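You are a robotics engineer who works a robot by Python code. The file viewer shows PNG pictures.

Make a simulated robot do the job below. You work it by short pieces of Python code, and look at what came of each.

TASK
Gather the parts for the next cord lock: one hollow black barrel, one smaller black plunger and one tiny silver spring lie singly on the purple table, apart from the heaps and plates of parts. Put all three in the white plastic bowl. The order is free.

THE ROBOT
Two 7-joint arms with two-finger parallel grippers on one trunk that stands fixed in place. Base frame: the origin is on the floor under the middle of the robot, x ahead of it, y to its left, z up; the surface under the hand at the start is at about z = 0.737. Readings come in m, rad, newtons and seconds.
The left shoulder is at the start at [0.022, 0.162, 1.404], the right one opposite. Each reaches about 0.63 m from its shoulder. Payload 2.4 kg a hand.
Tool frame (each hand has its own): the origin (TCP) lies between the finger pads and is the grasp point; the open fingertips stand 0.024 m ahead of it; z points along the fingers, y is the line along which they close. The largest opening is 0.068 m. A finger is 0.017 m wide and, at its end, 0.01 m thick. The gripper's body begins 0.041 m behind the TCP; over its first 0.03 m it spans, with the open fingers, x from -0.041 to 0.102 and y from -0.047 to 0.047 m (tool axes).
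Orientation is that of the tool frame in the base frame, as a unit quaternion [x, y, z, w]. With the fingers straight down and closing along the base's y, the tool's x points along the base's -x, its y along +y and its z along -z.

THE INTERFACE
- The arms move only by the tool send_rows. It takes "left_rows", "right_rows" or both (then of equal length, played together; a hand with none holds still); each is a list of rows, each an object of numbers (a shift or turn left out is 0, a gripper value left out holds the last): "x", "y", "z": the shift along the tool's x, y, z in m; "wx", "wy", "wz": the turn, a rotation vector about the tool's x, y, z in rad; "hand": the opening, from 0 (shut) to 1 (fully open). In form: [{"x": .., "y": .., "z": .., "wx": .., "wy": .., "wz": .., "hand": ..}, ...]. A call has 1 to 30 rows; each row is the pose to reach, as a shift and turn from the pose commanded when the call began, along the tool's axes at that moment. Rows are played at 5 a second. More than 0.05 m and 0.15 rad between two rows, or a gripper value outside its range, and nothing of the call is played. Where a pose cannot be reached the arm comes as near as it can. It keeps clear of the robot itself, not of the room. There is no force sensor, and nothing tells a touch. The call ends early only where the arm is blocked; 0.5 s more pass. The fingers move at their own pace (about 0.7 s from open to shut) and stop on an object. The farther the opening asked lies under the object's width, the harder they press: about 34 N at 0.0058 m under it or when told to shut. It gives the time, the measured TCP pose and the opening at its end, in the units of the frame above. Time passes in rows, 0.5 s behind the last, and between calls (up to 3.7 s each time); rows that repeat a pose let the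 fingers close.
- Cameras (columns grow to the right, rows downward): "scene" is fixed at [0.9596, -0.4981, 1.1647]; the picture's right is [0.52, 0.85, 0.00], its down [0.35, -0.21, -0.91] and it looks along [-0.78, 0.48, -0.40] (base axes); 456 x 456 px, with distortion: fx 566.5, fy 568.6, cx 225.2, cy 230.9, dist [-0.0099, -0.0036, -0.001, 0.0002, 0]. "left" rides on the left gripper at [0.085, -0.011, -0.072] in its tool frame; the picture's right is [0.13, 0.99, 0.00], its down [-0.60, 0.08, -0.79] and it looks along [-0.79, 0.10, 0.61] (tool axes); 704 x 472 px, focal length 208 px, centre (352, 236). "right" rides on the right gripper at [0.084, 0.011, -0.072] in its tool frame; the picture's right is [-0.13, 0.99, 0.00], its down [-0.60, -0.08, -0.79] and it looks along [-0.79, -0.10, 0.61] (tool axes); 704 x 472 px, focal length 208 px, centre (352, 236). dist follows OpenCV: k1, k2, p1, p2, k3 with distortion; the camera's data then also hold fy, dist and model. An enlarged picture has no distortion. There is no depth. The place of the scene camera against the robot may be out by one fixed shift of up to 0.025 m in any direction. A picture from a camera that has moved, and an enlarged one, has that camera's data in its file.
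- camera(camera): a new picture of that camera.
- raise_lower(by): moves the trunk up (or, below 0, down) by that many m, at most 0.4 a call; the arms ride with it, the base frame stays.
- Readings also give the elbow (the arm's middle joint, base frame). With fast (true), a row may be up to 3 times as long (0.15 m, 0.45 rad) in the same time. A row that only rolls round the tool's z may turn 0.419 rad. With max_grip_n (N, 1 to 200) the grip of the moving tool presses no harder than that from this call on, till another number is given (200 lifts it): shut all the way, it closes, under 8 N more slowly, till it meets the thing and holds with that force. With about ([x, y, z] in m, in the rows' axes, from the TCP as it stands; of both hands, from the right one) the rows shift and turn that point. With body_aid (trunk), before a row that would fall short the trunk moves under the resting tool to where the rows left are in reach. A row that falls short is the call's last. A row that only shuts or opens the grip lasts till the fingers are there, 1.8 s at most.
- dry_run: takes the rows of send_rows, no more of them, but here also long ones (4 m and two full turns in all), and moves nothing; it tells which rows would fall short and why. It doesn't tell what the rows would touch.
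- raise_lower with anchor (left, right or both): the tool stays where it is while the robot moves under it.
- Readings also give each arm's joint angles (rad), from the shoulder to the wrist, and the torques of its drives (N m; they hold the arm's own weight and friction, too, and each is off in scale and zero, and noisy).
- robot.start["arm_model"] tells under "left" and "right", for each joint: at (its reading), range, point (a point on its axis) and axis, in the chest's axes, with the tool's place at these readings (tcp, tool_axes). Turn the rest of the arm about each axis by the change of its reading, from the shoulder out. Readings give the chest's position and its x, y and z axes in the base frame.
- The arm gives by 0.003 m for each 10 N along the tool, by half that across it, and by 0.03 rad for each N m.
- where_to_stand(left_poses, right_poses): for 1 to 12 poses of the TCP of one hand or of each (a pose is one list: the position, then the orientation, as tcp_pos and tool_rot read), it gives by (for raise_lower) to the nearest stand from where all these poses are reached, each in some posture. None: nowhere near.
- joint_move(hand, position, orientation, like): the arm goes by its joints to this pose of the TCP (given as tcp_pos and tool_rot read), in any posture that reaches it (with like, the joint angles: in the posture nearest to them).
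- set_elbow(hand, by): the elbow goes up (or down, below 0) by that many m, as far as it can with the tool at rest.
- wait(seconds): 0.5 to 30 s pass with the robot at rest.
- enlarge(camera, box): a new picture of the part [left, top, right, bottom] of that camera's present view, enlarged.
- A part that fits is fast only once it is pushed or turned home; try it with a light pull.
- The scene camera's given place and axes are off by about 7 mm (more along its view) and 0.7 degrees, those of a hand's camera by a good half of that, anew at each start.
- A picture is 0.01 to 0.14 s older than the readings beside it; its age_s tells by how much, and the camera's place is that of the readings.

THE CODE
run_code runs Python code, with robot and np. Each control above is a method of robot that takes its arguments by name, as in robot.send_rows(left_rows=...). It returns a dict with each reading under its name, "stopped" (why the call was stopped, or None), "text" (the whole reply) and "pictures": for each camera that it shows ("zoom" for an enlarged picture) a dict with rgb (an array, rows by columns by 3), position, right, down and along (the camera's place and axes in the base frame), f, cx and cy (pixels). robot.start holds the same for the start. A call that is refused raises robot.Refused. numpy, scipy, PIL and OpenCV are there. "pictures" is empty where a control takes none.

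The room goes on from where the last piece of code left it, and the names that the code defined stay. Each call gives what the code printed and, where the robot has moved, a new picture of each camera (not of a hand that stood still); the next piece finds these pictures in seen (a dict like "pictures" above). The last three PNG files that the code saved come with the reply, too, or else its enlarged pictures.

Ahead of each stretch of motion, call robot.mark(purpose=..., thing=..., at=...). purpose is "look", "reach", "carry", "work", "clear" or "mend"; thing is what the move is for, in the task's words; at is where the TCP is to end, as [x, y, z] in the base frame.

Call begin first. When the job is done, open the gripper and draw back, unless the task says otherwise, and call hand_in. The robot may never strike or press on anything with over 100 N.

Request:
begin()

```text
The code runs in /workdir/runs/start0.
t: 0.0
left_tcp_pos: [0.2235, 0.0339, 1.0612]
left_tool_rot: [0.0, 1.0, 0.001, -0.001]
left_width: 0.0681
left_joint angles: [0.009, 0.024, -0.585, 1.991, 0.023, -1.976, 0.593]
left_joint torques: [3.07, -2.0, 0.11, 2.96, 0.0, 0.04, -0.04]
left_elbow: [0.0436, 0.1533, 1.1635]
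right_tcp_pos: [0.28, -0.2781, 1.0818]
right_tool_rot: [-0.001, 1.0, 0.0, -0.001]
right_width: 0.0679
right_joint angles: [0.237, 1.038, -0.52, 1.852, 1.002, -1.496, 0.503]
right_joint torques: [5.44, 6.58, 3.47, 1.06, 0.01, -0.04, 0.01]
right_elbow: [0.073, -0.3627, 1.2828]
trunk travel left (down, up): [-0.617, 0.233]
chest position: [0.0061, -0.002, 1.4041]
chest axes: [[0.9999, 0.0004, -0.0116], [-0.0004, 1.0, 0.0018], [0.0116, -0.0018, 0.9999]]
at 0 s; pictures: scene, right, left
```

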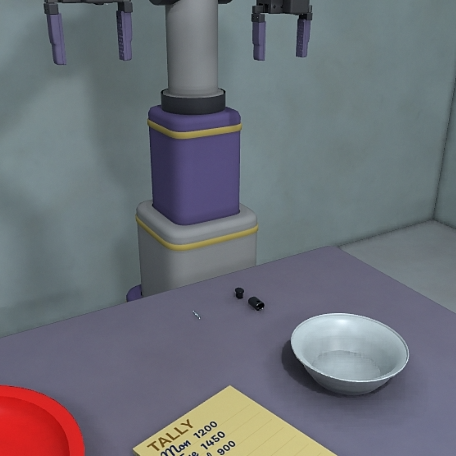

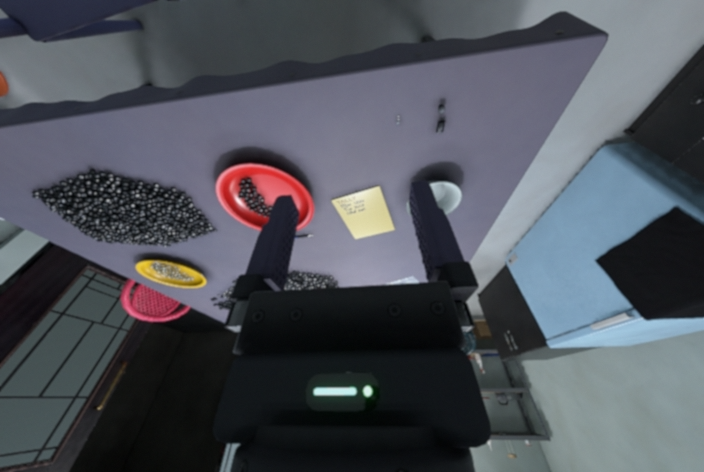

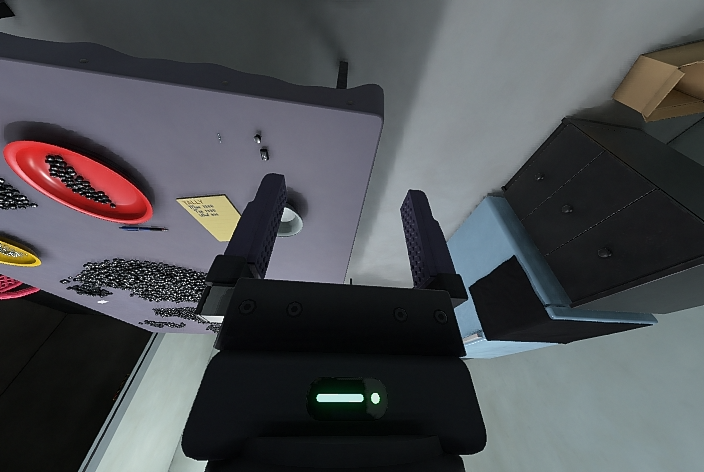

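```python
from PIL import Image
print(robot.start.keys())
for k,v in robot.start['pictures'].items():
    print(k,{a:(b if a!='rgb' else b.shape) for a,b in v.items()})
print(robot.start['arm_model'])
z1=robot.enlarge(camera='scene',box=[180,265,276,335])
z2=robot.enlarge(camera='left',box=[195,110,305,180])
z3=robot.enlarge(camera='right',box=[370,85,470,155])
for z in (z1,z2,z3):
    print({a:(b if a!='rgb' else b.shape) for a,b in z['pictures']['zoom'].items()})
print(z1['text'])
```

```text
dict_keys(['stopped', 'text', 't', 'left_tcp_pos', 'left_tool_rot', 'left_width', 'left_joint angles', 'left_joint torques', 'left_elbow', 'right_tcp_pos', 'right_tool_rot', 'right_width', 'right_joint angles', 'right_joint torques', 'right_elbow', 'trunk travel left (down, up)', 'chest position', 'chest axes', 'pictures', 'arm_model'])
scene {'position': array([ 0.9596, -0.4981,  1.1647]), 'right': array([0.5205, 0.8539, 0.    ]), 'down': array([ 0.3455, -0.2106, -0.9145]), 'along': array([-0.7809,  0.4759, -0.4046]), 'f': 566.5, 'cx': 225.2, 'cy': 230.9, 'fy': 568.6, 'dist': array([-0.0099, -0.0036, -0.001 ,  0.0002,  0.    ]), 'model': 'radial', 'age_s': 0.086, 'rgb': (456, 456, 3)}
right {'position': array([ 0.197 , -0.2662,  1.1545]), 'right': array([ 1.282e-01,  9.917e-01, -8.000e-04]), 'down': array([ 0.6051, -0.0776,  0.7923]), 'along': array([ 0.7858, -0.102 , -0.61  ]), 'f': 208.4, 'cx': 352.0, 'cy': 236.0, 'age_s': 0.02, 'rgb': (472, 704, 3)}
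left {'position': array([0.1404, 0.021 , 1.1339]), 'right': array([-0.13  ,  0.9915,  0.0012]), 'down': array([0.6052, 0.0784, 0.7923]), 'along': array([ 0.7854,  0.1037, -0.6102]), 'f': 208.4, 'cx': 352.0, 'cy': 236.0, 'age_s': 0.035, 'rgb': (472, 704, 3)}
{'left': {'at': [0.00908, 0.02426, -0.58399, 1.99072, 0.02199, -1.97571, 0.59306], 'range': [[-1.15192, 2.96706], [-0.40143, 2.56563], [-2.56563, 2.56563], [0.03491, 2.51327], [-2.86234, 2.86234], [-2.00713, 2.00713], [-3.00197, 3.00197]], 'point': [[0.0163, 0.1036, 0.0001], [0.0163, 0.1648, 0.0], [0.0171, 0.1664, -0.0717], [0.0409, 0.1557, -0.2392], [0.1036, 0.1141, -0.2345], [0.2173, 0.0372, -0.1737], [0.218, 0.0371, -0.2287]], 'axis': [[0.0, -1.0, 0.0018], [0.9999, 0.0, 0.0118], [-0.0118, -0.0225, 0.9997], [-0.551, -0.8341, -0.0252], [-0.7571, 0.5124, -0.4052], [-0.5586, -0.8294, -0.0052], [-0.0131, 0.0026, 0.9999]], 'slides': [False, False, False, False, False, False, False], 'tcp': [0.2195, 0.0368, -0.3396], 'tool_axes': [[-0.9999, -0.0003, -0.0131], [-0.0002, 1.0, -0.0026], [0.0131, -0.0026, -0.9999]]}, 'right': {'at': [0.23649, 1.03899, -0.51958, 1.85197, 1.00164, -1.49522, 0.50231], 'range': [[-1.15192, 2.96706], [-0.40143, 2.56563], [-2.56563, 2.56563], [0.03491, 2.51327], [-2.86234, 2.86234], [-2.00713, 2.00713], [-3.00197, 3.00197]], 'point': [[0.0162, -0.0986, 0.0005], [0.0162, -0.1597, 0.0006], [0.0249, -0.2216, -0.0347], [0.0697, -0.3595, -0.1224], [0.1414, -0.3454, -0.141], [0.2727, -0.2732, -0.1509], [0.2734, -0.2734, -0.2059]], 'axis': [[0.0, -1.0, 0.0018], [-0.9715, -0.0004, -0.2369], [0.1202, -0.8627, -0.4912], [0.3051, -0.4387, 0.8452], [0.8743, 0.4809, -0.066], [0.4825, -0.8759, 0.0088], [0.0125, -0.0031, -0.9999]], 'slides': [False, False, False, False, False, False, False], 'tcp': [0.2748, -0.2737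, -0.3169], 'tool_axes': [[-0.9999, -0.0013, -0.0125], [-0.0012, 1.0, -0.0031], [0.0125, -0.0031, -0.9999]]}}
{'position': array([ 0.9596, -0.4981,  1.1647]), 'right': array([0.5205, 0.8539, 0.    ]), 'down': array([ 0.3455, -0.2106, -0.9145]), 'along': array([-0.7809,  0.4759, -0.4046]), 'f': 2687.3, 'cx': 214.7, 'cy': -98.9, 'age_s': 0.086, 'rgb': (456, 456, 3)}
{'position': array([0.1404, 0.021 , 1.1339]), 'right': array([-0.13  ,  0.9915,  0.0012]), 'down': array([0.6052, 0.0784, 0.7923]), 'along': array([ 0.7854,  0.1037, -0.6102]), 'f': 1333.8, 'cx': 1004.8, 'cy': 818.4, 'age_s': 0.035, 'rgb': (472, 704, 3)}
{'position': array([ 0.197 , -0.2662,  1.1545]), 'right': array([ 1.282e-01,  9.917e-01, -8.000e-04]), 'down': array([ 0.6051, -0.0776,  0.7923]), 'along': array([ 0.7858, -0.102 , -0.61  ]), 'f': 1405.2, 'cx': -106.5, 'cy': 1018.2, 'age_s': 0.02, 'rgb': (472, 704, 3)}
4.74 times; it has an f, cx and cy of its own
at 0 s; pictures: 002_zoom.png, 003_zoom.png, 004_zoom.png
```

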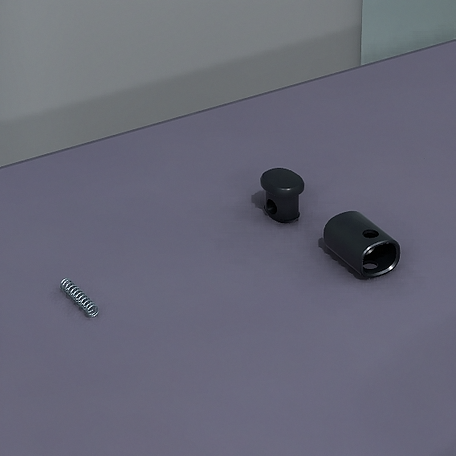

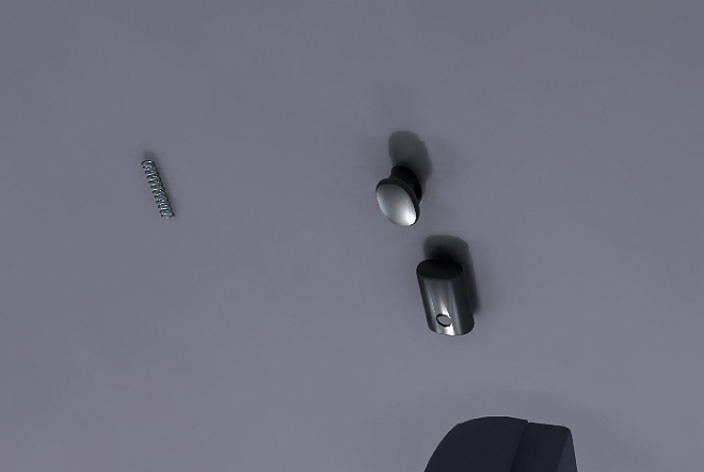

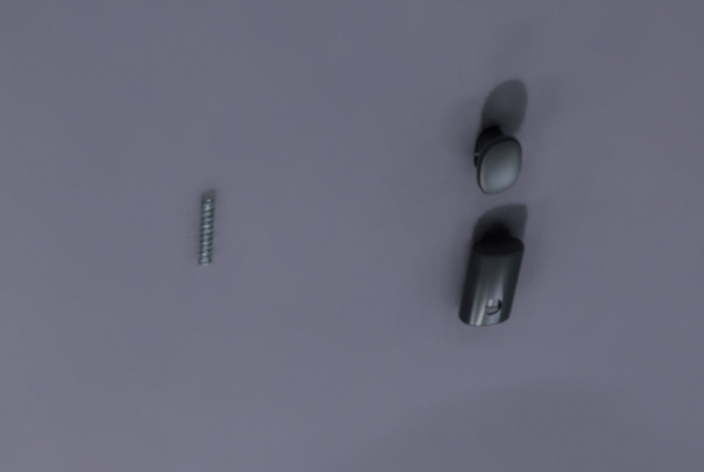

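```python
def ray(c,u,v):
    d=c['right']*(u-c['cx'])/c['f']+c['down']*(v-c['cy'])/c.get('fy',c['f'])+c['along']
    return np.array(c['position']),d/np.linalg.norm(d)
def onz(c,u,v,z):
    p,d=ray(c,u,v); return p+d*(z-p[2])/d[2]
def tri(rs):
    A=np.zeros((3,3));b=np.zeros(3)
    for p,d in rs:
        M=np.eye(3)-np.outer(d,d);A+=M;b+=M@p
    x=np.linalg.solve(A,b)
    return x,[round(float(np.linalg.norm(np.cross(x-p,d))),4) for p,d in rs]
def proj(c,P):
    q=np.array(P)-c['position']
    return np.array([c['cx']+c['f']*(q@c['right'])/(q@c['along']),c['cy']+c.get('fy',c['f'])*(q@c['down'])/(q@c['along'])])
np.set_printoptions(precision=4,suppress=True)
S,L,Rr=[z['pictures']['zoom'] for z in (z1,z2,z3)]
pts={'spr_a':((64,282),(147,162),(208,199)),'spr_b':((95,314),(168,216),(205,264)),'pl_top':((282,179),(398,204),(499,165)),'bar_hole':((371,233),(443,320),(493,307))}
for k,(a,b,c) in pts.items():
    rs=[ray(S,*a),ray(L,*b),ray(Rr,*c)]
    print(k,tri(rs),tri(rs[1:]), onz(S,*a,.739),onz(L,*b,.739),onz(Rr,*c,.739))
z4=robot.enlarge(camera='scene',box=[270,280,430,420])
z5=robot.enlarge(camera='right',box=[390,150,480,230])
z6=robot.enlarge(camera='left',box=[250,180,330,250])
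```

```text
spr_a (array([ 0.3676, -0.198 ,  0.7495]), [0.0088, 0.0073, 0.0068]) (array([ 0.3697, -0.2037,  0.7416]), [0.0048, 0.0048]) [ 0.3531 -0.1808  0.739 ] [ 0.3658 -0.2049  0.739 ] [ 0.376  -0.2022  0.739 ]
spr_b (array([ 0.3851, -0.1981,  0.7483]), [0.0092, 0.0078, 0.0067]) (array([ 0.3868, -0.2038,  0.7414]), [0.0051, 0.0051]) [ 0.3731 -0.1814  0.739 ] [ 0.3824 -0.2047  0.739 ] [ 0.3934 -0.2022  0.739 ]
pl_top (array([ 0.3661, -0.1244,  0.7589]), [0.0108, 0.0078, 0.0072]) (array([ 0.3677, -0.1297,  0.7504]), [0.0043, 0.0043]) [ 0.3352 -0.0926  0.739 ] [ 0.3694 -0.1342  0.739 ] [ 0.3773 -0.1244  0.739 ]
bar_hole (array([ 0.4041, -0.1187,  0.7578]), [0.0112, 0.0085, 0.0065]) (array([ 0.4051, -0.124 ,  0.751 ]), [0.0046, 0.0046]) [ 0.3773 -0.0872  0.739 ] [ 0.4078 -0.1285  0.739 ] [ 0.4165 -0.1181  0.739 ]
at 0 s; pictures: 005_zoom.png, 006_zoom.png, 007_zoom.png
```

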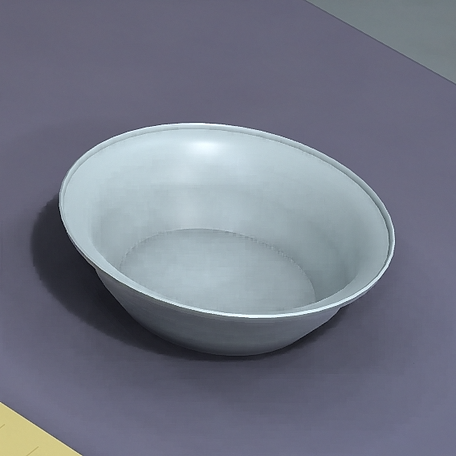

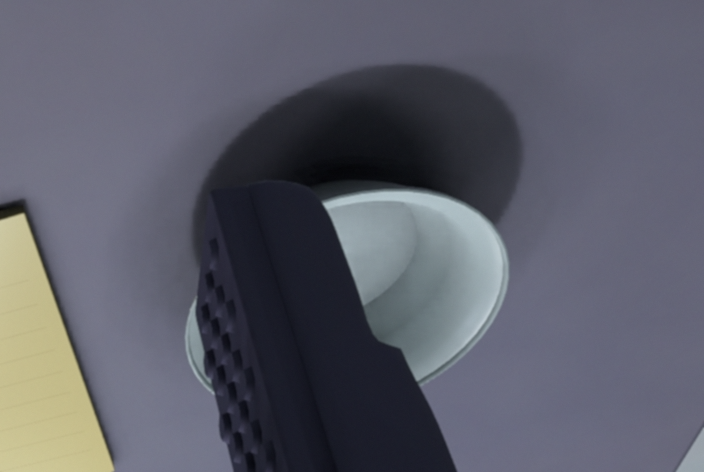

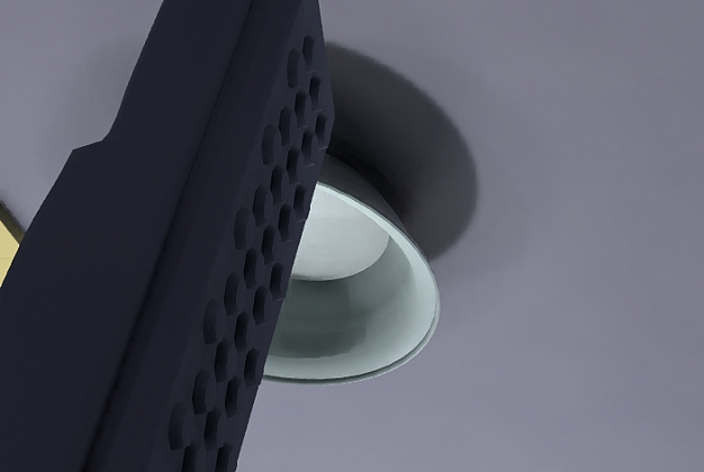

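```python
from scipy.optimize import least_squares
from scipy.spatial.transform import Rotation as Rot
S2,R2,L2=[z['pictures']['zoom'] for z in (z4,z5,z6)]
# scene offset from parts
offs=[]
for k,(a,b,c) in pts.items():
    P,_=tri([ray(L,*b),ray(Rr,*c)])
    p,d=ray(S,*a); e=(P-p)-d*((P-p)@d); offs.append(e); print(k,e)
off=np.mean(offs,0)
rimS=[(59,200),(75,165),(120,135),(190,123),(260,130),(330,158),(380,198),(395,240),(380,278),(330,307),(250,317),(170,303),(100,266),(68,228)]
rimR=[(330,201),(400,188),(460,202),(500,235),(509,270),(490,320),(450,362),(420,384),(186,340),(195,372)]
rimL=[(320,180),(370,210),(420,258),(440,305),(425,345),(380,373),(320,384),(270,380)]
def res(x):
    r=[]
    for c,ps,o in ((S2,rimS,off+x[4]*S['along']),(R2,rimR,0),(L2,rimL,0)):
        for u,v in ps:
            p,d=ray(c,u,v); p=p+o; q=p+d*(x[2]-p[2])/d[2]
            r.append(np.hypot(q[0]-x[0],q[1]-x[1])-x[3])
    r.append(x[4]*0.1)
    return r
f=least_squares(res,[.55,-.1,.78,.06,0]);print(f.x,np.abs(f.fun).max())
for pp in ([[.376,-.203,.76,0,1,0,0],[.37,-.13,.77,0,1,0,0],[.40,-.124,.765,0,1,0,0]],):
    print(robot.where_to_stand(right_poses=pp)['text'])
    print(robot.where_to_stand(right_poses=pp+[[f.x[0],f.x[1],.78,0,1,0,0]])['text'])
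    print(robot.where_to_stand(left_poses=pp+[[f.x[0],f.x[1],.78,0,1,0,0]])['text'])
```

```text
spr_a [-0.0006 -0.0139 -0.0095]
spr_b [-0.0015 -0.0142 -0.0086]
pl_top [-0.0016 -0.015  -0.0119]
bar_hole [-0.003  -0.0151 -0.0105]
[ 0.5693 -0.1147  0.7788  0.063   0.0169] 0.006842064162203738
by: -0.4
by: None
by: None
at 0 s; pictures: scene
```

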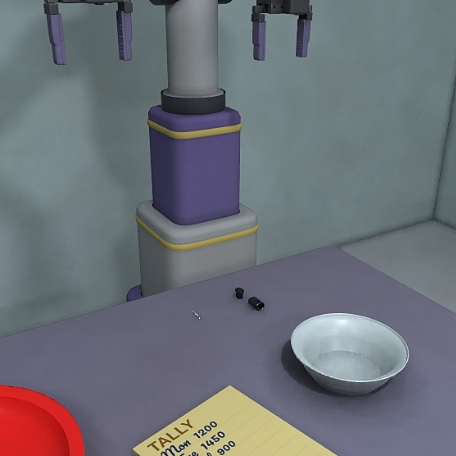

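```python
def ori(tilt=0,yaw=0):
    # fingers down, leaning forward by tilt (deg), then turned about base z by yaw
    return Rot.from_euler('z',yaw,degrees=True)*Rot.from_euler('y',-tilt,degrees=True)*Rot.from_quat([0,1,0,0])
print(ori(20).as_matrix())
def wts(ps,hand='right'):
    r=robot.where_to_stand(**{hand+'_poses':[list(map(float,p))+list(map(float,o.as_quat())) for p,o in ps]})
    return r.get('by')
for t in (0,10,20,30,40):
    print(t,'parts',wts([([.378,-.203,.76],ori(t)),([.37,-.13,.765],ori(t)),([.40,-.124,.762],ori(t))]),
      'bowl',wts([([.555,-.115,.785],ori(t))]),wts([([.555,-.115,.785],ori(t)),([.54,-.115,.83],ori(t))]))
```

```text
[[-0.9397  0.      0.342 ]
 [ 0.      1.      0.    ]
 [-0.342   0.     -0.9397]]
0 parts -0.4 bowl None None
10 parts -0.3 bowl None None
20 parts -0.3 bowl -0.5 -0.5
30 parts -0.3 bowl -0.5 -0.5
40 parts -0.3 bowl -0.5 -0.5
at 0 s; pictures: scene
```

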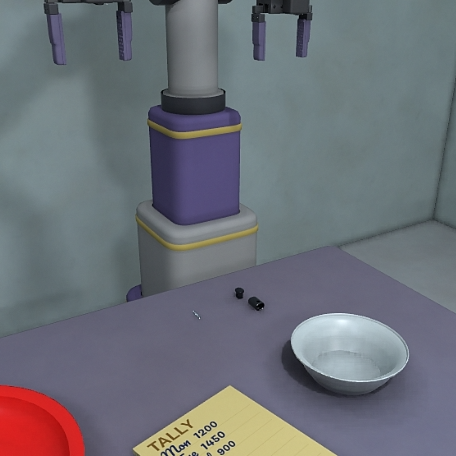

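```python
st=robot.start
cs,cr,cl=[st['pictures'][k] for k in ('scene','right','left')]
for u,v in [(0,338),(150,297),(335,246),(456,314)]:
    p,d=ray(cs,u,v);p=p+off+0.017*cs['along'];print('scene',p+d*(.737-p[2])/d[2])
for u,v in [(0,127),(200,97),(400,65),(606,36),(540,150),(470,263)]: print('right',onz(cr,u,v,.737))
for u,v in [(0,58),(200,89),(383,116),(365,200)]: print('left',onz(cl,u,v,.737))
AM=st['arm_model']
def fk(hand,q):
    m=AM[hand]; R=np.eye(3); t=np.zeros(3); P=[]
    for i in range(7):
        p=np.array(m['point'][i]);a=np.array(m['axis'][i]);a/=np.linalg.norm(a)
        P.append(R@p+t)
        Ri=Rot.from_rotvec(a*(q[i]-m['at'][i])).as_matrix()
        t=R@(p-Ri@p)+t; R=R@Ri
    return R@np.array(m['tcp'])+t, R@np.array(m['tool_axes']).T, np.array(P)
Cax=np.array(st['chest axes']).T; Cp=np.array(st['chest position'])
for h in('left','right'):
    p,R,P=fk(h,st[h+'_joint angles']);print(h,Cax@p+Cp,Cax@P[3]+Cp,np.linalg.norm(P[3]-P[1]),np.linalg.norm(P[5]-P[3]),np.linalg.norm(p-P[5]))
def ik(hand,pos,o,by,q0,w=0.002):
    lo,hi=np.array(AM[hand]['range']).T
    C=Cp+[0,0,by]
    def r(q):
        p,R,P=fk(hand,q)
        return np.r_[(Cax@p+C-pos),0.2*Rot.from_matrix(Cax@R@o.as_matrix().T).as_rotvec(),w*(q-q0)]
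    f=least_squares(r,np.clip(q0,lo+.03,hi-.03),bounds=(lo+.02,hi-.02))
    return f.x,np.linalg.norm(f.fun[:6]),Cax@fk(hand,f.x)[2][3]+C
q0=np.array(st['right_joint angles'])
for by in (-.3,-.35,-.4,-.45,-.5):
    print('by',by)
    for nm,pos,t in (('spr',[.378,-.203,.76],0),('bar',[.40,-.124,.76],0),('barhi',[.40,-.124,.83],0),('bowl25',[.555,-.115,.78],25),('bowl30',[.555,-.115,.78],30),('bowl35',[.555,-.115,.78],35),('bowl40',[.555,-.115,.78],40)):
        q,e,el=ik('right',np.array(pos),ori(t),by,q0);print('  ',nm,q.round(2),round(e,4),el)
```

```text
scene [ 0.2877 -0.4356  0.737 ]
scene [ 0.2936 -0.2328  0.737 ]
scene [0.3022 0.1043 0.737 ]
scene [0.5491 0.1006 0.737 ]
right [ 0.3002 -0.9748  0.737 ]
right [ 0.3029 -0.55    0.737 ]
right [ 0.3026 -0.2032  0.737 ]
right [0.307  0.0934 0.737 ]
right [0.4872 0.101  0.737 ]
right [0.9672 0.1033 0.737 ]
left [ 0.2907 -0.4834  0.737 ]
left [ 0.2942 -0.2079  0.737 ]
left [0.2958 0.0977 0.737 ]
left [0.4979 0.1018 0.737 ]
left [0.2214 0.0351 1.0621] [0.0441 0.1541 1.1647] 0.2406337714439581 0.22237235034800534 0.16591506863388203
right [ 0.2773 -0.2746  1.0835] [ 0.0746 -0.3611  1.2801] 0.24064764808670625 0.22241614229805673 0.1660140355550111
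by -0.3
   spr [ 0.67  0.56 -0.73  1.29  0.81 -1.55  0.41] 0.0 [ 0.1681 -0.2732  0.9486]
   bar [ 0.78  0.31 -0.82  1.11  0.72 -1.55  0.51] 0.0001 [ 0.1988 -0.2161  0.9499]
   barhi [ 0.86  0.38 -0.78  1.33  0.8  -1.78  0.6 ] 0.0 [ 0.2077 -0.2322  0.9678]
   bowl25 [ 1.13 -0.01 -0.84  0.23  0.65 -0.79  0.25] 0.029 [ 0.2451 -0.1398  1.0159]
   bowl30 [ 1.11 -0.01 -0.85  0.23  0.62 -0.71  0.28] 0.0212 [ 0.2435 -0.1394  1.0119]
   bowl35 [ 1.09 -0.01 -0.86  0.23  0.59 -0.62  0.32] 0.0142 [ 0.2415 -0.1391  1.0073]
   bowl40 [ 1.07 -0.01 -0.88  0.24  0.53 -0.53  0.38] 0.0081 [ 0.239  -0.1391  1.002 ]
by -0.35
   spr [ 0.72  0.61 -0.7   1.44  0.87 -1.71  0.47] 0.0 [ 0.1719 -0.2857  0.9123]
   bar [ 0.84  0.36 -0.79  1.28  0.78 -1.72  0.58] 0.0 [ 0.2043 -0.2289  0.9118]
   barhi [ 0.95  0.39 -0.76  1.42  0.87 -1.92  0.65] 0.0 [ 0.2179 -0.2369  0.9359]
   bowl25 [ 1.23 -0.01 -0.82  0.23  0.67 -0.92  0.23] 0.0152 [ 0.2531 -0.1391  0.9897]
   bowl30 [ 1.21 -0.01 -0.83  0.24  0.65 -0.85  0.26] 0.0065 [ 0.2519 -0.1393  0.9854]
   bowl35 [ 1.13  0.05 -0.84  0.43  0.56 -0.84  0.36] 0.0004 [ 0.2464 -0.155   0.9667]
   bowl40 [ 1.04  0.13 -0.83  0.65  0.44 -0.84  0.48] 0.0002 [ 0.2368 -0.173   0.9456]
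by -0.4
   spr [ 0.8   0.65 -0.67  1.54  0.94 -1.86  0.52] 0.0 [ 0.1801 -0.2929  0.8785]
   bar [ 0.91  0.39 -0.77  1.39  0.84 -1.87  0.63] 0.0 [ 0.2136 -0.2356  0.8782]
   barhi [ 1.11  0.44 -0.83  1.45  1.04 -1.99  0.73] 0.0 [ 0.2309 -0.2462  0.9187]
   bowl25 [ 1.34 -0.01 -0.81  0.24  0.69 -1.05  0.22] 0.0063 [ 0.2586 -0.1393  0.9643]
   bowl30 [ 1.24  0.07 -0.82  0.5   0.62 -1.08  0.33] 0.0003 [ 0.2545 -0.1602  0.9407]
   bowl35 [ 1.14  0.15 -0.81  0.73  0.54 -1.08  0.43] 0.0001 [ 0.2466 -0.1791  0.9187]
   bowl40 [ 1.07  0.2  -0.8   0.87  0.46 -1.04  0.5 ] 0.0001 [ 0.2389 -0.1903  0.9032]
by -0.45
   spr [ 0.92  0.67 -0.66  1.6   1.03 -1.99  0.57] 0.0 [ 0.1915 -0.2968  0.8491]
   bar [ 1.02  0.41 -0.76  1.44  0.94 -1.99  0.69] 0.0 [ 0.2253 -0.2395  0.8508]
   barhi [ 1.33  0.49 -0.98  1.43  1.26 -1.99  0.81] 0.0001 [ 0.2403 -0.2554  0.9138]
   bowl25 [ 1.43 -0.   -0.8   0.28  0.7  -1.19  0.22] 0.002 [ 0.2616 -0.142   0.9374]
   bowl30 [ 1.3   0.12 -0.8   0.65  0.63 -1.25  0.36] 0.0002 [ 0.2576 -0.172   0.9045]
   bowl35 [ 1.21  0.19 -0.79  0.84  0.56 -1.23  0.44] 0.0001 [ 0.2515 -0.1874  0.8855]
   bowl40 [ 1.14  0.23 -0.78  0.98  0.5  -1.19  0.5 ] 0.0001 [ 0.2451 -0.1979  0.8705]
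by -0.5
   spr [ 1.16  0.75 -0.85  1.6   1.25 -1.99  0.67] 0.0001 [ 0.2014 -0.3108  0.8441]
   bar [ 1.24  0.48 -0.93  1.44  1.18 -1.99  0.79] 0.0001 [ 0.2373 -0.2528  0.8457]
   barhi [ 1.55  0.5  -1.13  1.36  1.45 -1.99  0.83] 0.0001 [ 0.2435 -0.2564  0.9095]
   bowl25 [ 1.54 -0.   -0.79  0.28  0.71 -1.29  0.21] 0.0021 [ 0.262  -0.1419  0.9133]
   bowl30 [ 1.4   0.12 -0.79  0.66  0.66 -1.36  0.35] 0.0002 [ 0.2615 -0.1726  0.8795]
   bowl35 [ 1.31  0.19 -0.78  0.86  0.6  -1.35  0.43] 0.0001 [ 0.2574 -0.1885  0.8598]
   bowl40 [ 1.24  0.23 -0.77  1.01  0.54 -1.31  0.48] 0.0001 [ 0.2523 -0.1995  0.8441]
at 0 s; pictures: none, as the robot has not moved
```

```python
def rows_to(cur_p,cur_o,poses):
    out=[]
    for p,o,h in poses:
        s=cur_o.inv().apply(np.array(p)-cur_p); w=(cur_o.inv()*o).as_rotvec()
        r=dict(x=float(s[0]),y=float(s[1]),z=float(s[2]),wx=float(w[0]),wy=float(w[1]),wz=float(w[2]))
        if h is not None: r['hand']=float(h)
        out.append(r)
    return out
cp=np.array(st['right_tcp_pos']);co=Rot.from_quat(st['right_tool_rot'])
for pos,t in (([.543,-.115,.768],30),([.543,-.115,.768],35),([.53,-.115,.81],30),([.40,-.124,.76],0)):
    r=robot.dry_run(right_rows=rows_to(cp,co,[(pos,ori(t),None)]));print(r['text'])
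    print('wts',wts([(pos,ori(t))]))
for x in (.44,.46,.48,.5,.52,.54,.56,.58):
    print(x,wts([([x,-.115,.768],ori(30))]),wts([([x,-.115,.768],ori(40))]))
for by in (-.3,-.35,-.4):
  for z in (.8,.83,.86):
    q,e,el=ik('right',np.array([.28,-.278,z]),ori(0),by,q0);print(by,z,q.round(2),round(e,4),el)
    q,e,el=ik('left',np.array([.2235,.034,z]),ori(0),by,np.array(st['left_joint angles']));print('   L',q.round(2),round(e,4),el)
f1=robot.enlarge(camera='right',box=[230,170,350,290])
f2=robot.enlarge(camera='right',box=[380,160,500,280])
f3=robot.enlarge(camera='scene',box=[20,0,160,100])
```

```text
right hand would fall short: row 1 (row 1: the arm is stretched; short by 0.231 m and 0.262 rad; the last pose is in reach with the trunk moved by -0.4 m; with body_aid the robot looks for a place from which the rows are in reach)
wts -0.6
right hand would fall short: row 1 (row 1: the arm is stretched; short by 0.226 m and 0.314 rad; the last pose is in reach with the trunk moved by -0.35 m; with body_aid the robot looks for a place from which the rows are in reach)
wts -0.5
right hand would fall short: row 1 (row 1: the arm is stretched; short by 0.188 m and 0.244 rad; the last pose is in reach with the trunk moved by -0.3 m; with body_aid the robot looks for a place from which the rows are in reach)
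wts -0.5
right hand would fall short: row 1 (row 1: the arm is stretched; short by 0.172 m and 0.0 rad; the last pose is in reach with the trunk moved by -0.25 m; with body_aid the robot looks for a place from which the rows are in reach)
wts -0.4
0.44 -0.3 -0.3
0.46 -0.4 -0.3
0.48 -0.4 -0.4
0.5 -0.4 -0.4
0.52 -0.5 -0.4
0.54 -0.6 -0.5
0.56 -0.6 -0.5
0.58 -0.6 -0.6
-0.3 0.8 [ 0.26  1.06 -0.5   1.88  1.04 -1.54  0.51] 0.0 [ 0.0763 -0.3648  0.987 ]
   L [ 0.42  0.34 -0.97  2.09  0.58 -1.99  1.17] 0.0001 [0.1282 0.2226 0.8966]
-0.3 0.83 [ 0.3   1.11 -0.46  1.95  1.11 -1.61  0.54] 0.0 [ 0.0779 -0.3709  0.999 ]
   L [ 0.62  0.4  -1.09  2.17  0.8  -1.99  1.37] 0.0001 [0.1633 0.2354 0.9232]
-0.3 0.86 [ 0.34  1.15 -0.42  2.    1.19 -1.69  0.56] 0.0 [ 0.0806 -0.3754  1.0102]
   L [ 0.79  0.43 -1.15  2.22  0.99 -1.99  1.51] 0.0001 [0.1898 0.2403 0.9498]
-0.35 0.8 [ 0.33  1.14 -0.43  1.98  1.16 -1.66  0.56] 0.0 [ 0.0796 -0.3741  0.9566]
   L [ 0.73  0.42 -1.14  2.21  0.93 -1.99  1.47] 0.0001 [0.1817 0.2392 0.8909]
-0.35 0.83 [ 0.39  1.17 -0.4   2.03  1.24 -1.74  0.58] 0.0 [ 0.0832 -0.3775  0.9669]
   L [ 0.89  0.43 -1.17  2.25  1.1  -1.99  1.59] 0.0001 [0.2041 0.2412 0.9174]
-0.35 0.86 [ 0.47  1.18 -0.37  2.05  1.31 -1.83  0.6 ] 0.0 [ 0.0885 -0.3794  0.9758]
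   L [ 1.03  0.43 -1.18  2.28  1.26 -1.99  1.68] 0.0001 [0.2215 0.2407 0.9439]
-0.4 0.8 [ 0.44  1.18 -0.38  2.04  1.28 -1.8   0.6 ] 0.0 [ 0.0865 -0.3789  0.923 ]
   L [ 0.98  0.43 -1.18  2.27  1.21 -1.99  1.65] 0.0001 [0.2162 0.2411 0.885 ]
-0.4 0.83 [ 0.53  1.18 -0.36  2.06  1.36 -1.9   0.62] 0.0 [ 0.0932 -0.3797  0.9309]
   L [ 1.12  0.43 -1.17  2.29  1.36 -1.99  1.73] 0.0001 [0.2307 0.2396 0.9115]
-0.4 0.86 [ 0.66  1.18 -0.37  2.05  1.43 -1.99  0.65] 0.0 [ 0.1018 -0.3796  0.94  ]
   L [ 1.24  0.41 -1.14  2.28  1.51 -1.99  1.79] 0.0001 [0.2413 0.2375 0.938 ]
at 0 s; pictures: scene, 052_zoom.png, 053_zoom.png, 054_zoom.png
```

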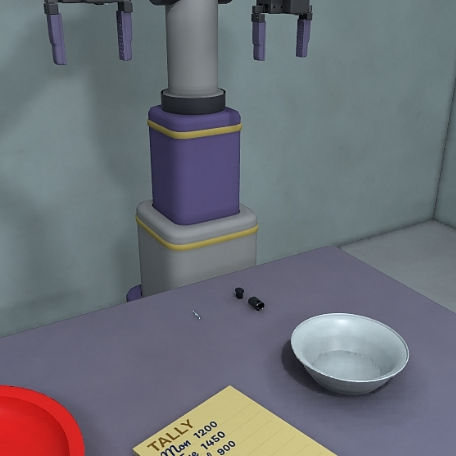

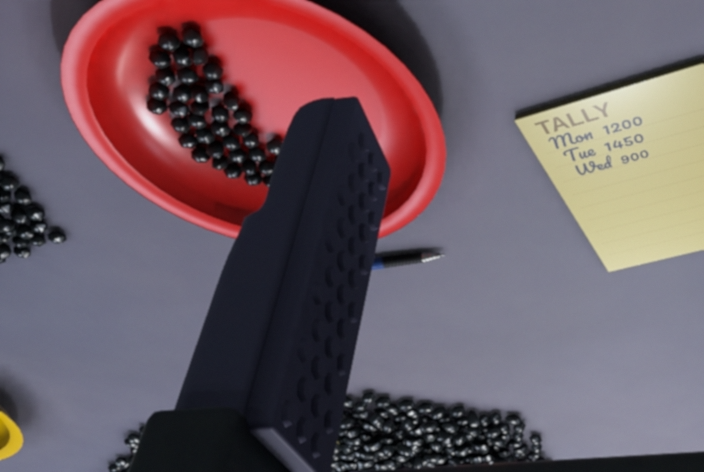

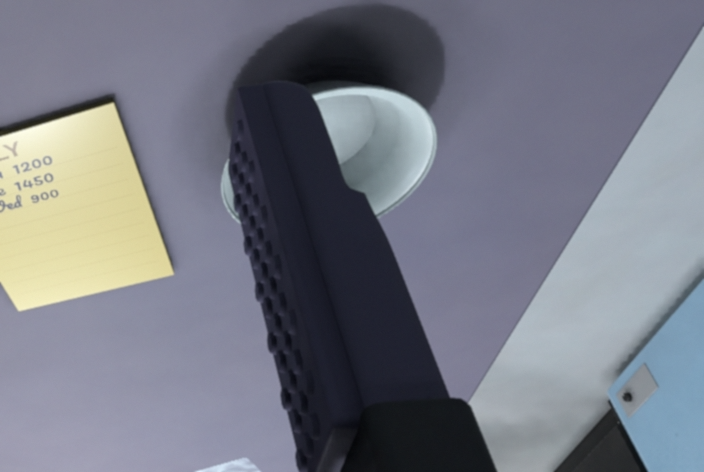

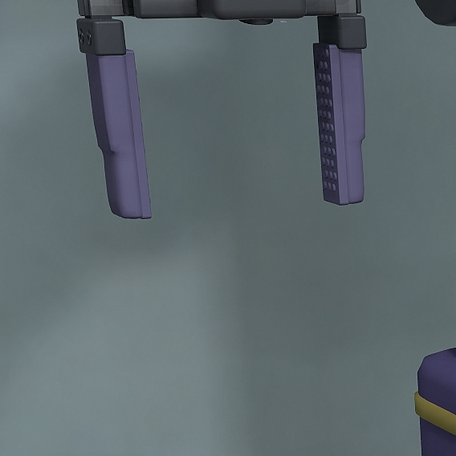

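```python
F1,F2,F3=[z['pictures']['zoom'] for z in (f1,f2,f3)]
for sx in (1,-1):
    for sy,F in ((-1,F1),(1,F2)):
        P=cp+co.apply([sx*.0085,sy*.034,.024]);print(sx,sy,proj(F,P),proj(F3,P))
print(co.inv().apply(cr['position']-cp),co.inv().apply(cr['right']),co.inv().apply(cr['down']),co.inv().apply(cr['along']))
g1=robot.enlarge(camera='right',box=[265,185,310,230])
g2=robot.enlarge(camera='right',box=[395,170,440,215])
g3=robot.enlarge(camera='scene',box=[45,10,140,75])
G1,G2,G3=[z['pictures']['zoom'] for z in (g1,g2,g3)]
for sx in (1,-1):
    for sy,F in ((-1,G1),(1,G2)):
        P=cp+co.apply([sx*.0085,sy*.034,.024]);print(sx,sy,proj(F,P),proj(G3,P))
```

```text
1 -1 [355.0896  72.165 ] [119.9322 263.3549]
1 1 [230.1776  61.8636] [297.1773 248.4919]
-1 -1 [392.2236 152.6615] [133.7496 269.9417]
-1 1 [220.9533 151.9313] [313.7538 254.4819]
[ 0.0831  0.0121 -0.0725] [-0.1302  0.9914  0.0005] [-0.6034 -0.0788 -0.7935] [-0.7868 -0.1036  0.6084]
1 -1 [386.3291  35.0658] [ 56.4881 388.2654]
1 1 [263.0826  60.1934] [317.697  366.3616]
-1 -1 [485.3546 249.7263] [ 76.8511 397.9724]
-1 1 [238.4842 300.3776] [342.1261 375.1892]
at 0 s; pictures: 056_zoom.png, 057_zoom.png, 058_zoom.png
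```

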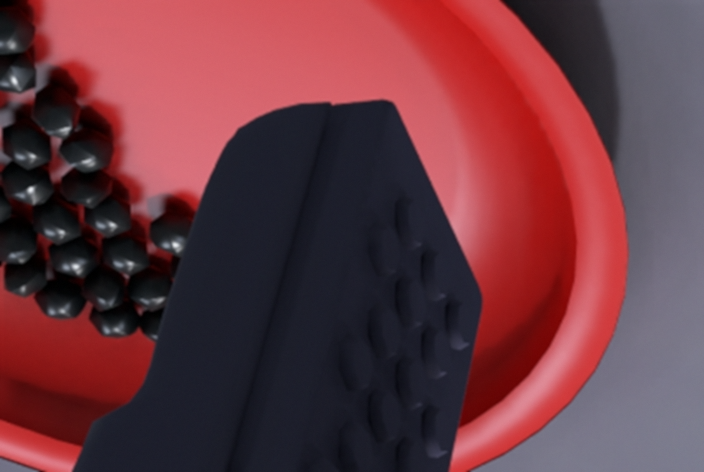

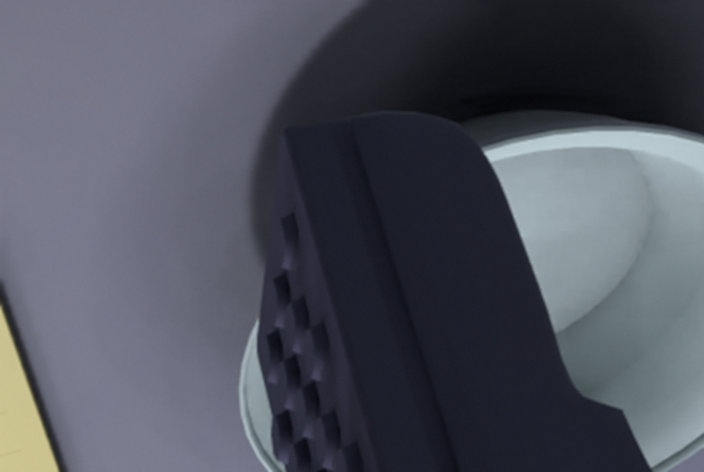

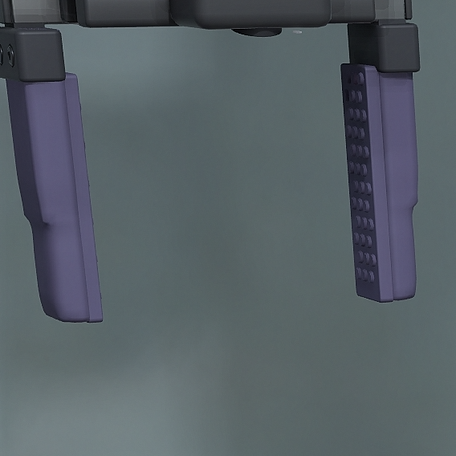

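```python
robot.mark(purpose='reach',thing='hollow black barrel',at=[0.28,-0.278,0.842])
r=robot.raise_lower(by=-0.24);print(r['text'])
```

```text
t: 3.5
left_tcp_pos: [0.2236, 0.0324, 0.8208]
left_tool_rot: [0.0, 1.0, 0.001, -0.001]
left_width: 0.0681
left_joint angles: [0.016, 0.03, -0.602, 2.047, -0.01, -1.983, 0.6]
left_joint torques: [2.76, -1.67, 0.17, 2.67, 0.01, 0.09, -0.08]
left_elbow: [0.0464, 0.1561, 0.9253]
right_tcp_pos: [0.2798, -0.277, 0.8429]
right_tool_rot: [-0.001, 1.0, 0.001, -0.002]
right_width: 0.0679
right_joint angles: [0.208, 1.077, -0.464, 1.925, 1.004, -1.48, 0.531]
right_joint torques: [5.47, 6.27, 3.18, 0.91, 0.0, 0.07, -0.04]
right_elbow: [0.0808, -0.3691, 1.0454]
trunk travel left (down, up): [-0.377, 0.473]
chest position: [0.0206, -0.0015, 1.1655]
chest axes: [[0.9971, 0.0001, -0.0757], [0.0, 1.0, 0.0017], [0.0757, -0.0017, 0.9971]]
at 4 s; pictures: scene, right, left
```

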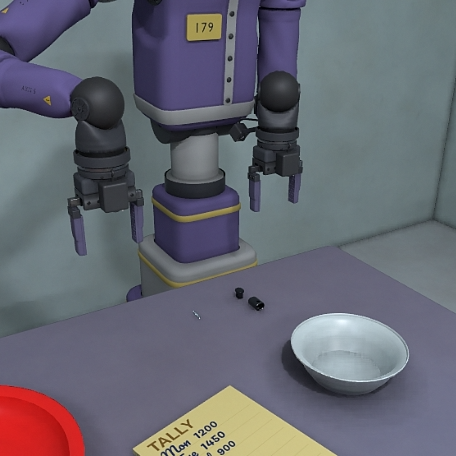

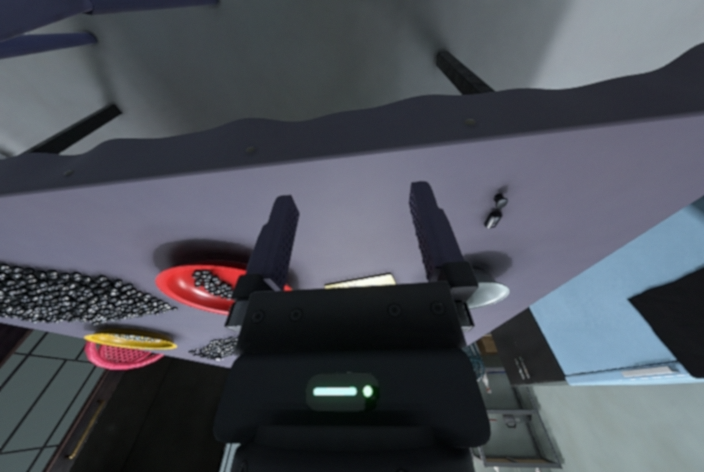

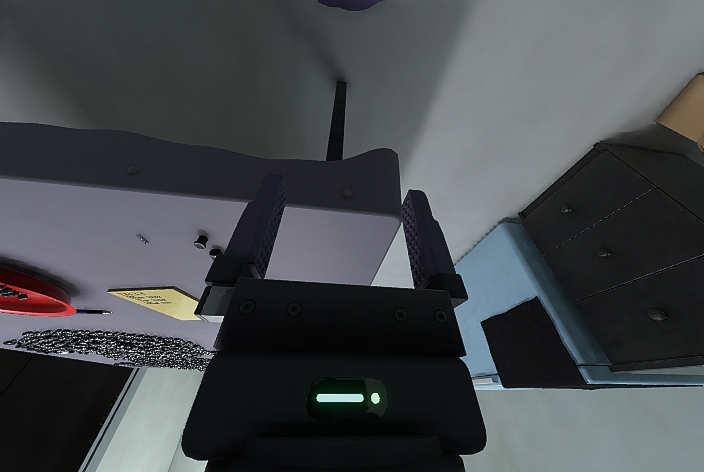

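```python
r1=r
cp1=np.array(r['right_tcp_pos']);co1=Rot.from_quat(r['right_tool_rot'])
for pos,t in (([.543,-.115,.768],20),([.543,-.115,.768],25),([.543,-.115,.768],30),([.53,-.115,.81],25),([.40,-.124,.76],0)):
    d=robot.dry_run(right_rows=rows_to(cp1,co1,[(pos,ori(t),None)]));print(t,d['text'])
h1=robot.enlarge(camera='right',box=[460,180,530,240])['pictures']['zoom']
h2=robot.enlarge(camera='left',box=[125,215,235,275])['pictures']['zoom']
h3=robot.enlarge(camera='scene',box=[60,180,156,276])['pictures']['zoom']
```

```text
20 right hand would fall short: row 1 (row 1: the arm is stretched; short by 0.063 m and 0.07 rad; the last pose is in reach with the trunk moved by -0.2 m; with body_aid the robot looks for a place from which the rows are in reach)
25 right hand would fall short: row 1 (row 1: the arm is stretched; short by 0.053 m and 0.087 rad; the last pose is in reach with the trunk moved by -0.15 m; with body_aid the robot looks for a place from which the rows are in reach)
30 right hand would fall short: row 1 (row 1: the arm is stretched; short by 0.041 m and 0.07 rad; the last pose is in reach with the trunk moved by -0.15 m; with body_aid the robot looks for a place from which the rows are in reach)
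25 right hand would fall short: row 1 (row 1: the arm is stretched; short by 0.01 m and 0.017 rad; the last pose is in reach with the trunk moved by -0.1 m; with body_aid the robot looks for a place from which the rows are in reach)
0 every row is in reach
at 4 s; pictures: scene, 066_zoom.png, 067_zoom.png, 068_zoom.png
```

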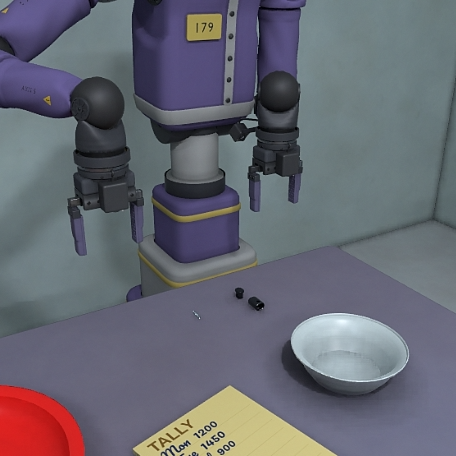

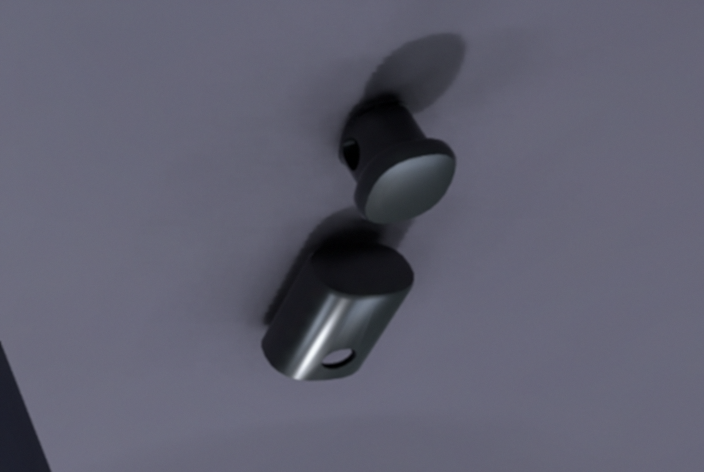

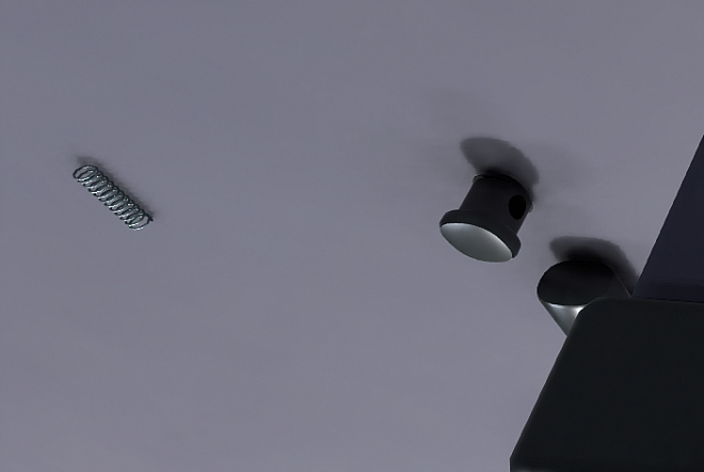

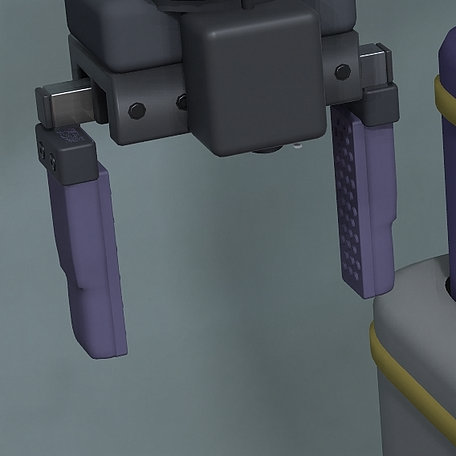

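```python
lf1=robot.enlarge(camera='left',box=[250,160,295,220])['pictures']['zoom']
lf2=robot.enlarge(camera='left',box=[390,175,435,235])['pictures']['zoom']
s6=robot.enlarge(camera='scene',box=[215,265,291,341])['pictures']['zoom']
lp1=np.array(r1['left_tcp_pos']);lo1=Rot.from_quat(r1['left_tool_rot'])
for sx in (1,-1):
    for sy,F in ((-1,lf1),(1,lf2)):
        print(sx,sy,proj(F,lp1+lo1.apply([sx*.0075,sy*.034,.024])))
```

```text
1 -1 [515.2182 141.7473]
1 1 [333.1717 120.9593]
-1 -1 [532.6278 299.182 ]
-1 1 [269.7031 261.719 ]
at 4 s; pictures: 070_zoom.png, 071_zoom.png, 072_zoom.png
```

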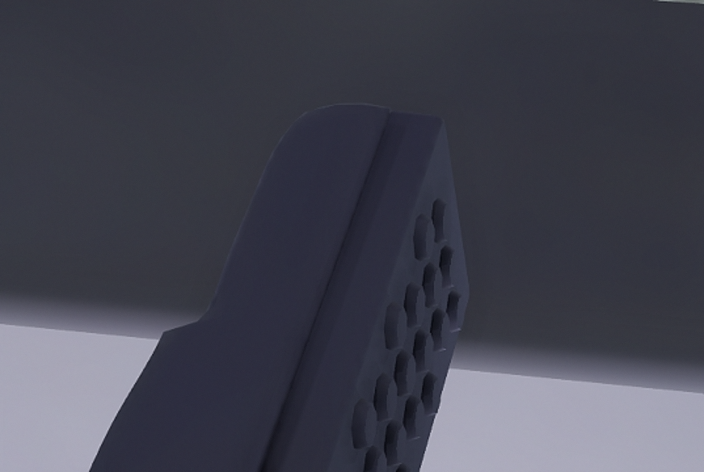

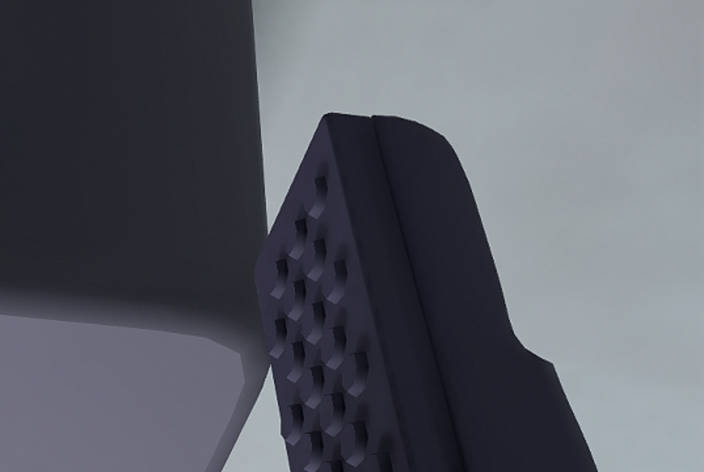

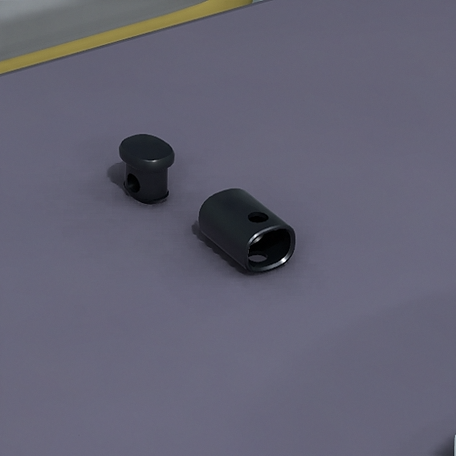

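```python
obs=[]  # (camname, camdict, key or fn, (u,v), sigma_px)
for k,(a,b,c) in pts.items():
    obs+= [('scene',S,k,a,2),('left',L,k,b,3),('right',Rr,k,c,3)]
obs+=[('right',h1,'pl_top',(406,185),5),('right',h1,'bar_hole',(338,358),3),('left',h2,'spr_a',(85,174),3),('left',h2,'spr_b',(139,221),3),('left',h2,'pl_top',(477,241),4),
      ('scene',s6,'pl_top',(146,147),3),('scene',s6,'bar_hole',(258,217),2)]
def fing(p,o,sx,sy,wd=.068): return ('f',np.array(p),o,sx,sy,wd)
obs+=[('right',G1,fing(cp,co,1,-1),(391,100),3),('right',G1,fing(cp,co,-1,-1),(482,297),4),('right',G2,fing(cp,co,1,1),(286,128),3),('right',G2,fing(cp,co,-1,1),(257,345),6),
      ('left',lf1,fing(lp1,lo1,1,-1),(442,118),3),('left',lf1,fing(lp1,lo1,-1,-1),(468,298),6),('left',lf2,fing(lp1,lo1,1,1),(326,113),3),('left',lf2,fing(lp1,lo1,-1,1),(255,272),4),
      ('scene',G3,fing(cp,co,-1,-1),(102,321),3),('scene',G3,fing(cp,co,1,1),(357,295),3),('scene',G3,fing(cp,co,-1,1),(380,302),3),
      ('scene',h3,fing(cp1,co1,-1,-1),(127,354),3),('scene',h3,fing(cp1,co1,-1,1),(364,298),3),('scene',h3,fing(cp1,co1,1,1),(343,280),4)]
cams=['scene','left','right']
def corr(c,x):
    A=np.array([c['right'],c['down'],c['along']]).T
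    c2=dict(c); c2['position']=c['position']+A@x[:3]
    B=A@Rot.from_rotvec(x[3:6]).as_matrix()
    c2['right'],c2['down'],c2['along']=B.T
    return c2
init={'spr_a':[.369,-.203,.739],'spr_b':[.387,-.203,.739],'pl_top':[.368,-.13,.752],'bar_hole':[.405,-.124,.75]}
def bundle(verbose=True):
    global X,PT,W
    keys=list(init)
    def res(x):
        r=[]
        for cn,c,k,uv,s in obs:
            i=cams.index(cn);c2=corr(c,x[6*i:6*i+6])
            if isinstance(k,str): j=keys.index(k);P=x[20+3*j:23+3*j]
            else: _,p,o,sx,sy,wd=k;P=p+o.apply([sx*x[18],sy*(wd/2+x[19]),.024])
            e=(proj(c2,P)-uv)
            dist=np.linalg.norm(P-c2['position'])
            sp=0.0005*c['f']/dist if (cn!='scene')==isinstance(k,str) else 0   # arm reading noise
            r+=list(e/np.hypot(s,sp))
        r+=list(x[:3]/.018)+list(x[3:6]/.012)
        for i in (1,2): r+=list(x[6*i:6*i+3]/[.003,.003,.005])+list(x[6*i+3:6*i+6]/.006)
        r+=[(x[18]-.008)/.001,x[19]/.0004]
        return np.array(r)
    x0=np.r_[np.zeros(18),.008,0,np.concatenate([init[k] for k in keys])]
    f=least_squares(res,x0,x_scale=0.01)
    cov=np.linalg.inv(f.jac.T@f.jac);sd=np.sqrt(np.diag(cov))
    X={cn:f.x[6*i:6*i+6] for i,cn in enumerate(cams)};PT={k:f.x[20+3*j:23+3*j] for j,k in enumerate(keys)};W=f.x[18:20]
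    if verbose:
        print(X,W)
        for j,k in enumerate(keys):print(k,PT[k],sd[20+3*j:23+3*j])
        print('res',np.round(f.fun,1))
bundle()
```

```text
{'scene': array([-0.0107,  0.0131,  0.015 , -0.0006,  0.    , -0.0039]), 'left': array([ 0.0024, -0.0008,  0.0044, -0.0019,  0.0037, -0.0042]), 'right': array([-0.0019, -0.0017, -0.0011,  0.0095,  0.009 ,  0.0029])} [0.0081 0.0009]
spr_a [ 0.369  -0.1993  0.7396] [0.0009 0.0008 0.0008]
spr_b [ 0.386  -0.1997  0.7388] [0.001  0.0008 0.0008]
pl_top [ 0.3657 -0.1252  0.75  ] [0.0008 0.0007 0.0007]
bar_hole [ 0.4035 -0.1191  0.7488] [0.0009 0.0008 0.0008]
res [ 1.1  0.4  0.1  0.4  0.2  0.  -0.3 -0.1 -0.1  0.4 -0.3 -0.5 -0.4 -0.1
 -0.2 -0.1  0.4 -0.1 -0.3  0.2  0.7 -0.1  0.  -0.8  0.1  1.  -0.   0.8
 -1.1 -0.6  0.4  0.2  0.5 -0.5 -0.2  0.3 -0.  -0.   0.2  0.1  0.2  0.4
 -0.5 -0.7  0.2  0.3 -0.   0.9 -0.1 -0.1  0.  -0.2  0.1 -0.9  0.1  0.
 -0.6 -0.1 -0.2 -0.   0.6 -0.2  0.2 -0.2 -0.1 -0.7 -0.6  0.7  0.8 -0.1
  0.  -0.3  0.8 -0.3  0.9 -0.3  0.6 -0.7 -0.6 -0.6 -0.2  1.6  1.5  0.5
  0.1  2.2]
at 4 s; pictures: none, as the robot has not moved
```

```python
def C(cn,c): return corr(c,X[cn])
e0,rr=tri([ray(C('right',h1),360,268),ray(C('left',h2),578,283),ray(C('left',L),439,269),ray(C('right',Rr),498,245)]);print('closed',e0,rr)
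e1=onz(C('scene',s6),271,249,e0[2]);print('open',e1,np.degrees(np.arctan2(*(e1-e0)[1::-1])),np.linalg.norm(e1-e0))
print('width',onz(C('right',h1),309,266,e0[2]),onz(C('right',h1),414,277,e0[2]))
print('bar sides L',[onz(C('left',L),*uv,e0[2]) for uv in((416,270),(428,326),(463,270),(474,325))])
print('bar sides R',[onz(C('right',Rr),*uv,e0[2]) for uv in((473,245),(459,315),(524,247),(509,317))])
import cv2
for cn,c,ps in (('right',Rr,[(478,170),(482,153),(497,141),(512,137),(521,150),(520,170),(510,187),(493,194),(481,187)]),('left',L,[(376,190),(383,179),(397,178),(412,188),(421,205),(419,220),(408,226),(393,221),(380,207)]),('scene',s6,[(120,149),(127,139),(142,134),(160,139),(173,151),(170,160),(152,163),(130,158)])):
    q=np.array([onz(C(cn,c),*uv,.749)[:2] for uv in ps]);print(cn,cv2.fitEllipse((q*1000).astype(np.float32)))
def resb(x):
    r=[]
    for cn,c,ps in (('scene',S2,rimS),('right',R2,rimR),('left',L2,rimL)):
        for u,v in ps:
            q=onz(C(cn,c),u,v,x[2]); r.append(np.hypot(q[0]-x[0],q[1]-x[1])-x[3])
    return r
fb=least_squares(resb,[.55,-.1,.78,.06]);print('bowl',fb.x,np.abs(fb.fun).max())
print([onz(C('scene',S2),*uv,.739) for uv in ((120,268),(150,237),(205,229),(270,243),(305,270),(315,300))])
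```

```text
closed [ 0.3894 -0.1193  0.7434] [0.0007, 0.0004, 0.0004, 0.0003]
open [ 0.4091 -0.1193  0.7434] -0.03182212264832573 0.01975249221719117
width [ 0.3869 -0.1274  0.7434] [ 0.3915 -0.1107  0.7434]
bar sides L [array([ 0.3907, -0.1268,  0.7434]), array([ 0.4102, -0.127 ,  0.7434]), array([ 0.3887, -0.1123,  0.7434]), array([ 0.4078, -0.1123,  0.7434])]
bar sides R [array([ 0.3888, -0.1261,  0.7434]), array([ 0.4082, -0.1262,  0.7434]), array([ 0.3911, -0.1118,  0.7434]), array([ 0.4106, -0.1117,  0.7434])]
right ((366.4896240234375, -124.94807434082031), (11.244365692138672, 14.041851997375488), 101.31153106689453)
left ((365.565185546875, -125.0399169921875), (12.448457717895508, 14.715158462524414), 92.71153259277344)
scene ((364.8898620605469, -124.3232421875), (11.535136222839355, 14.277193069458008), 92.36636352539062)
bowl [ 0.5694 -0.1106  0.776   0.0637] 0.0020420406538615224
[array([ 0.5395, -0.1354,  0.739 ]), array([ 0.5296, -0.1111,  0.739 ]), array([ 0.5372, -0.0874,  0.739 ]), array([ 0.5587, -0.0707,  0.739 ]), array([ 0.5795, -0.0714,  0.739 ]), array([ 0.5956, -0.082 ,  0.739 ])]
at 4 s; pictures: none, as the robot has not moved
```

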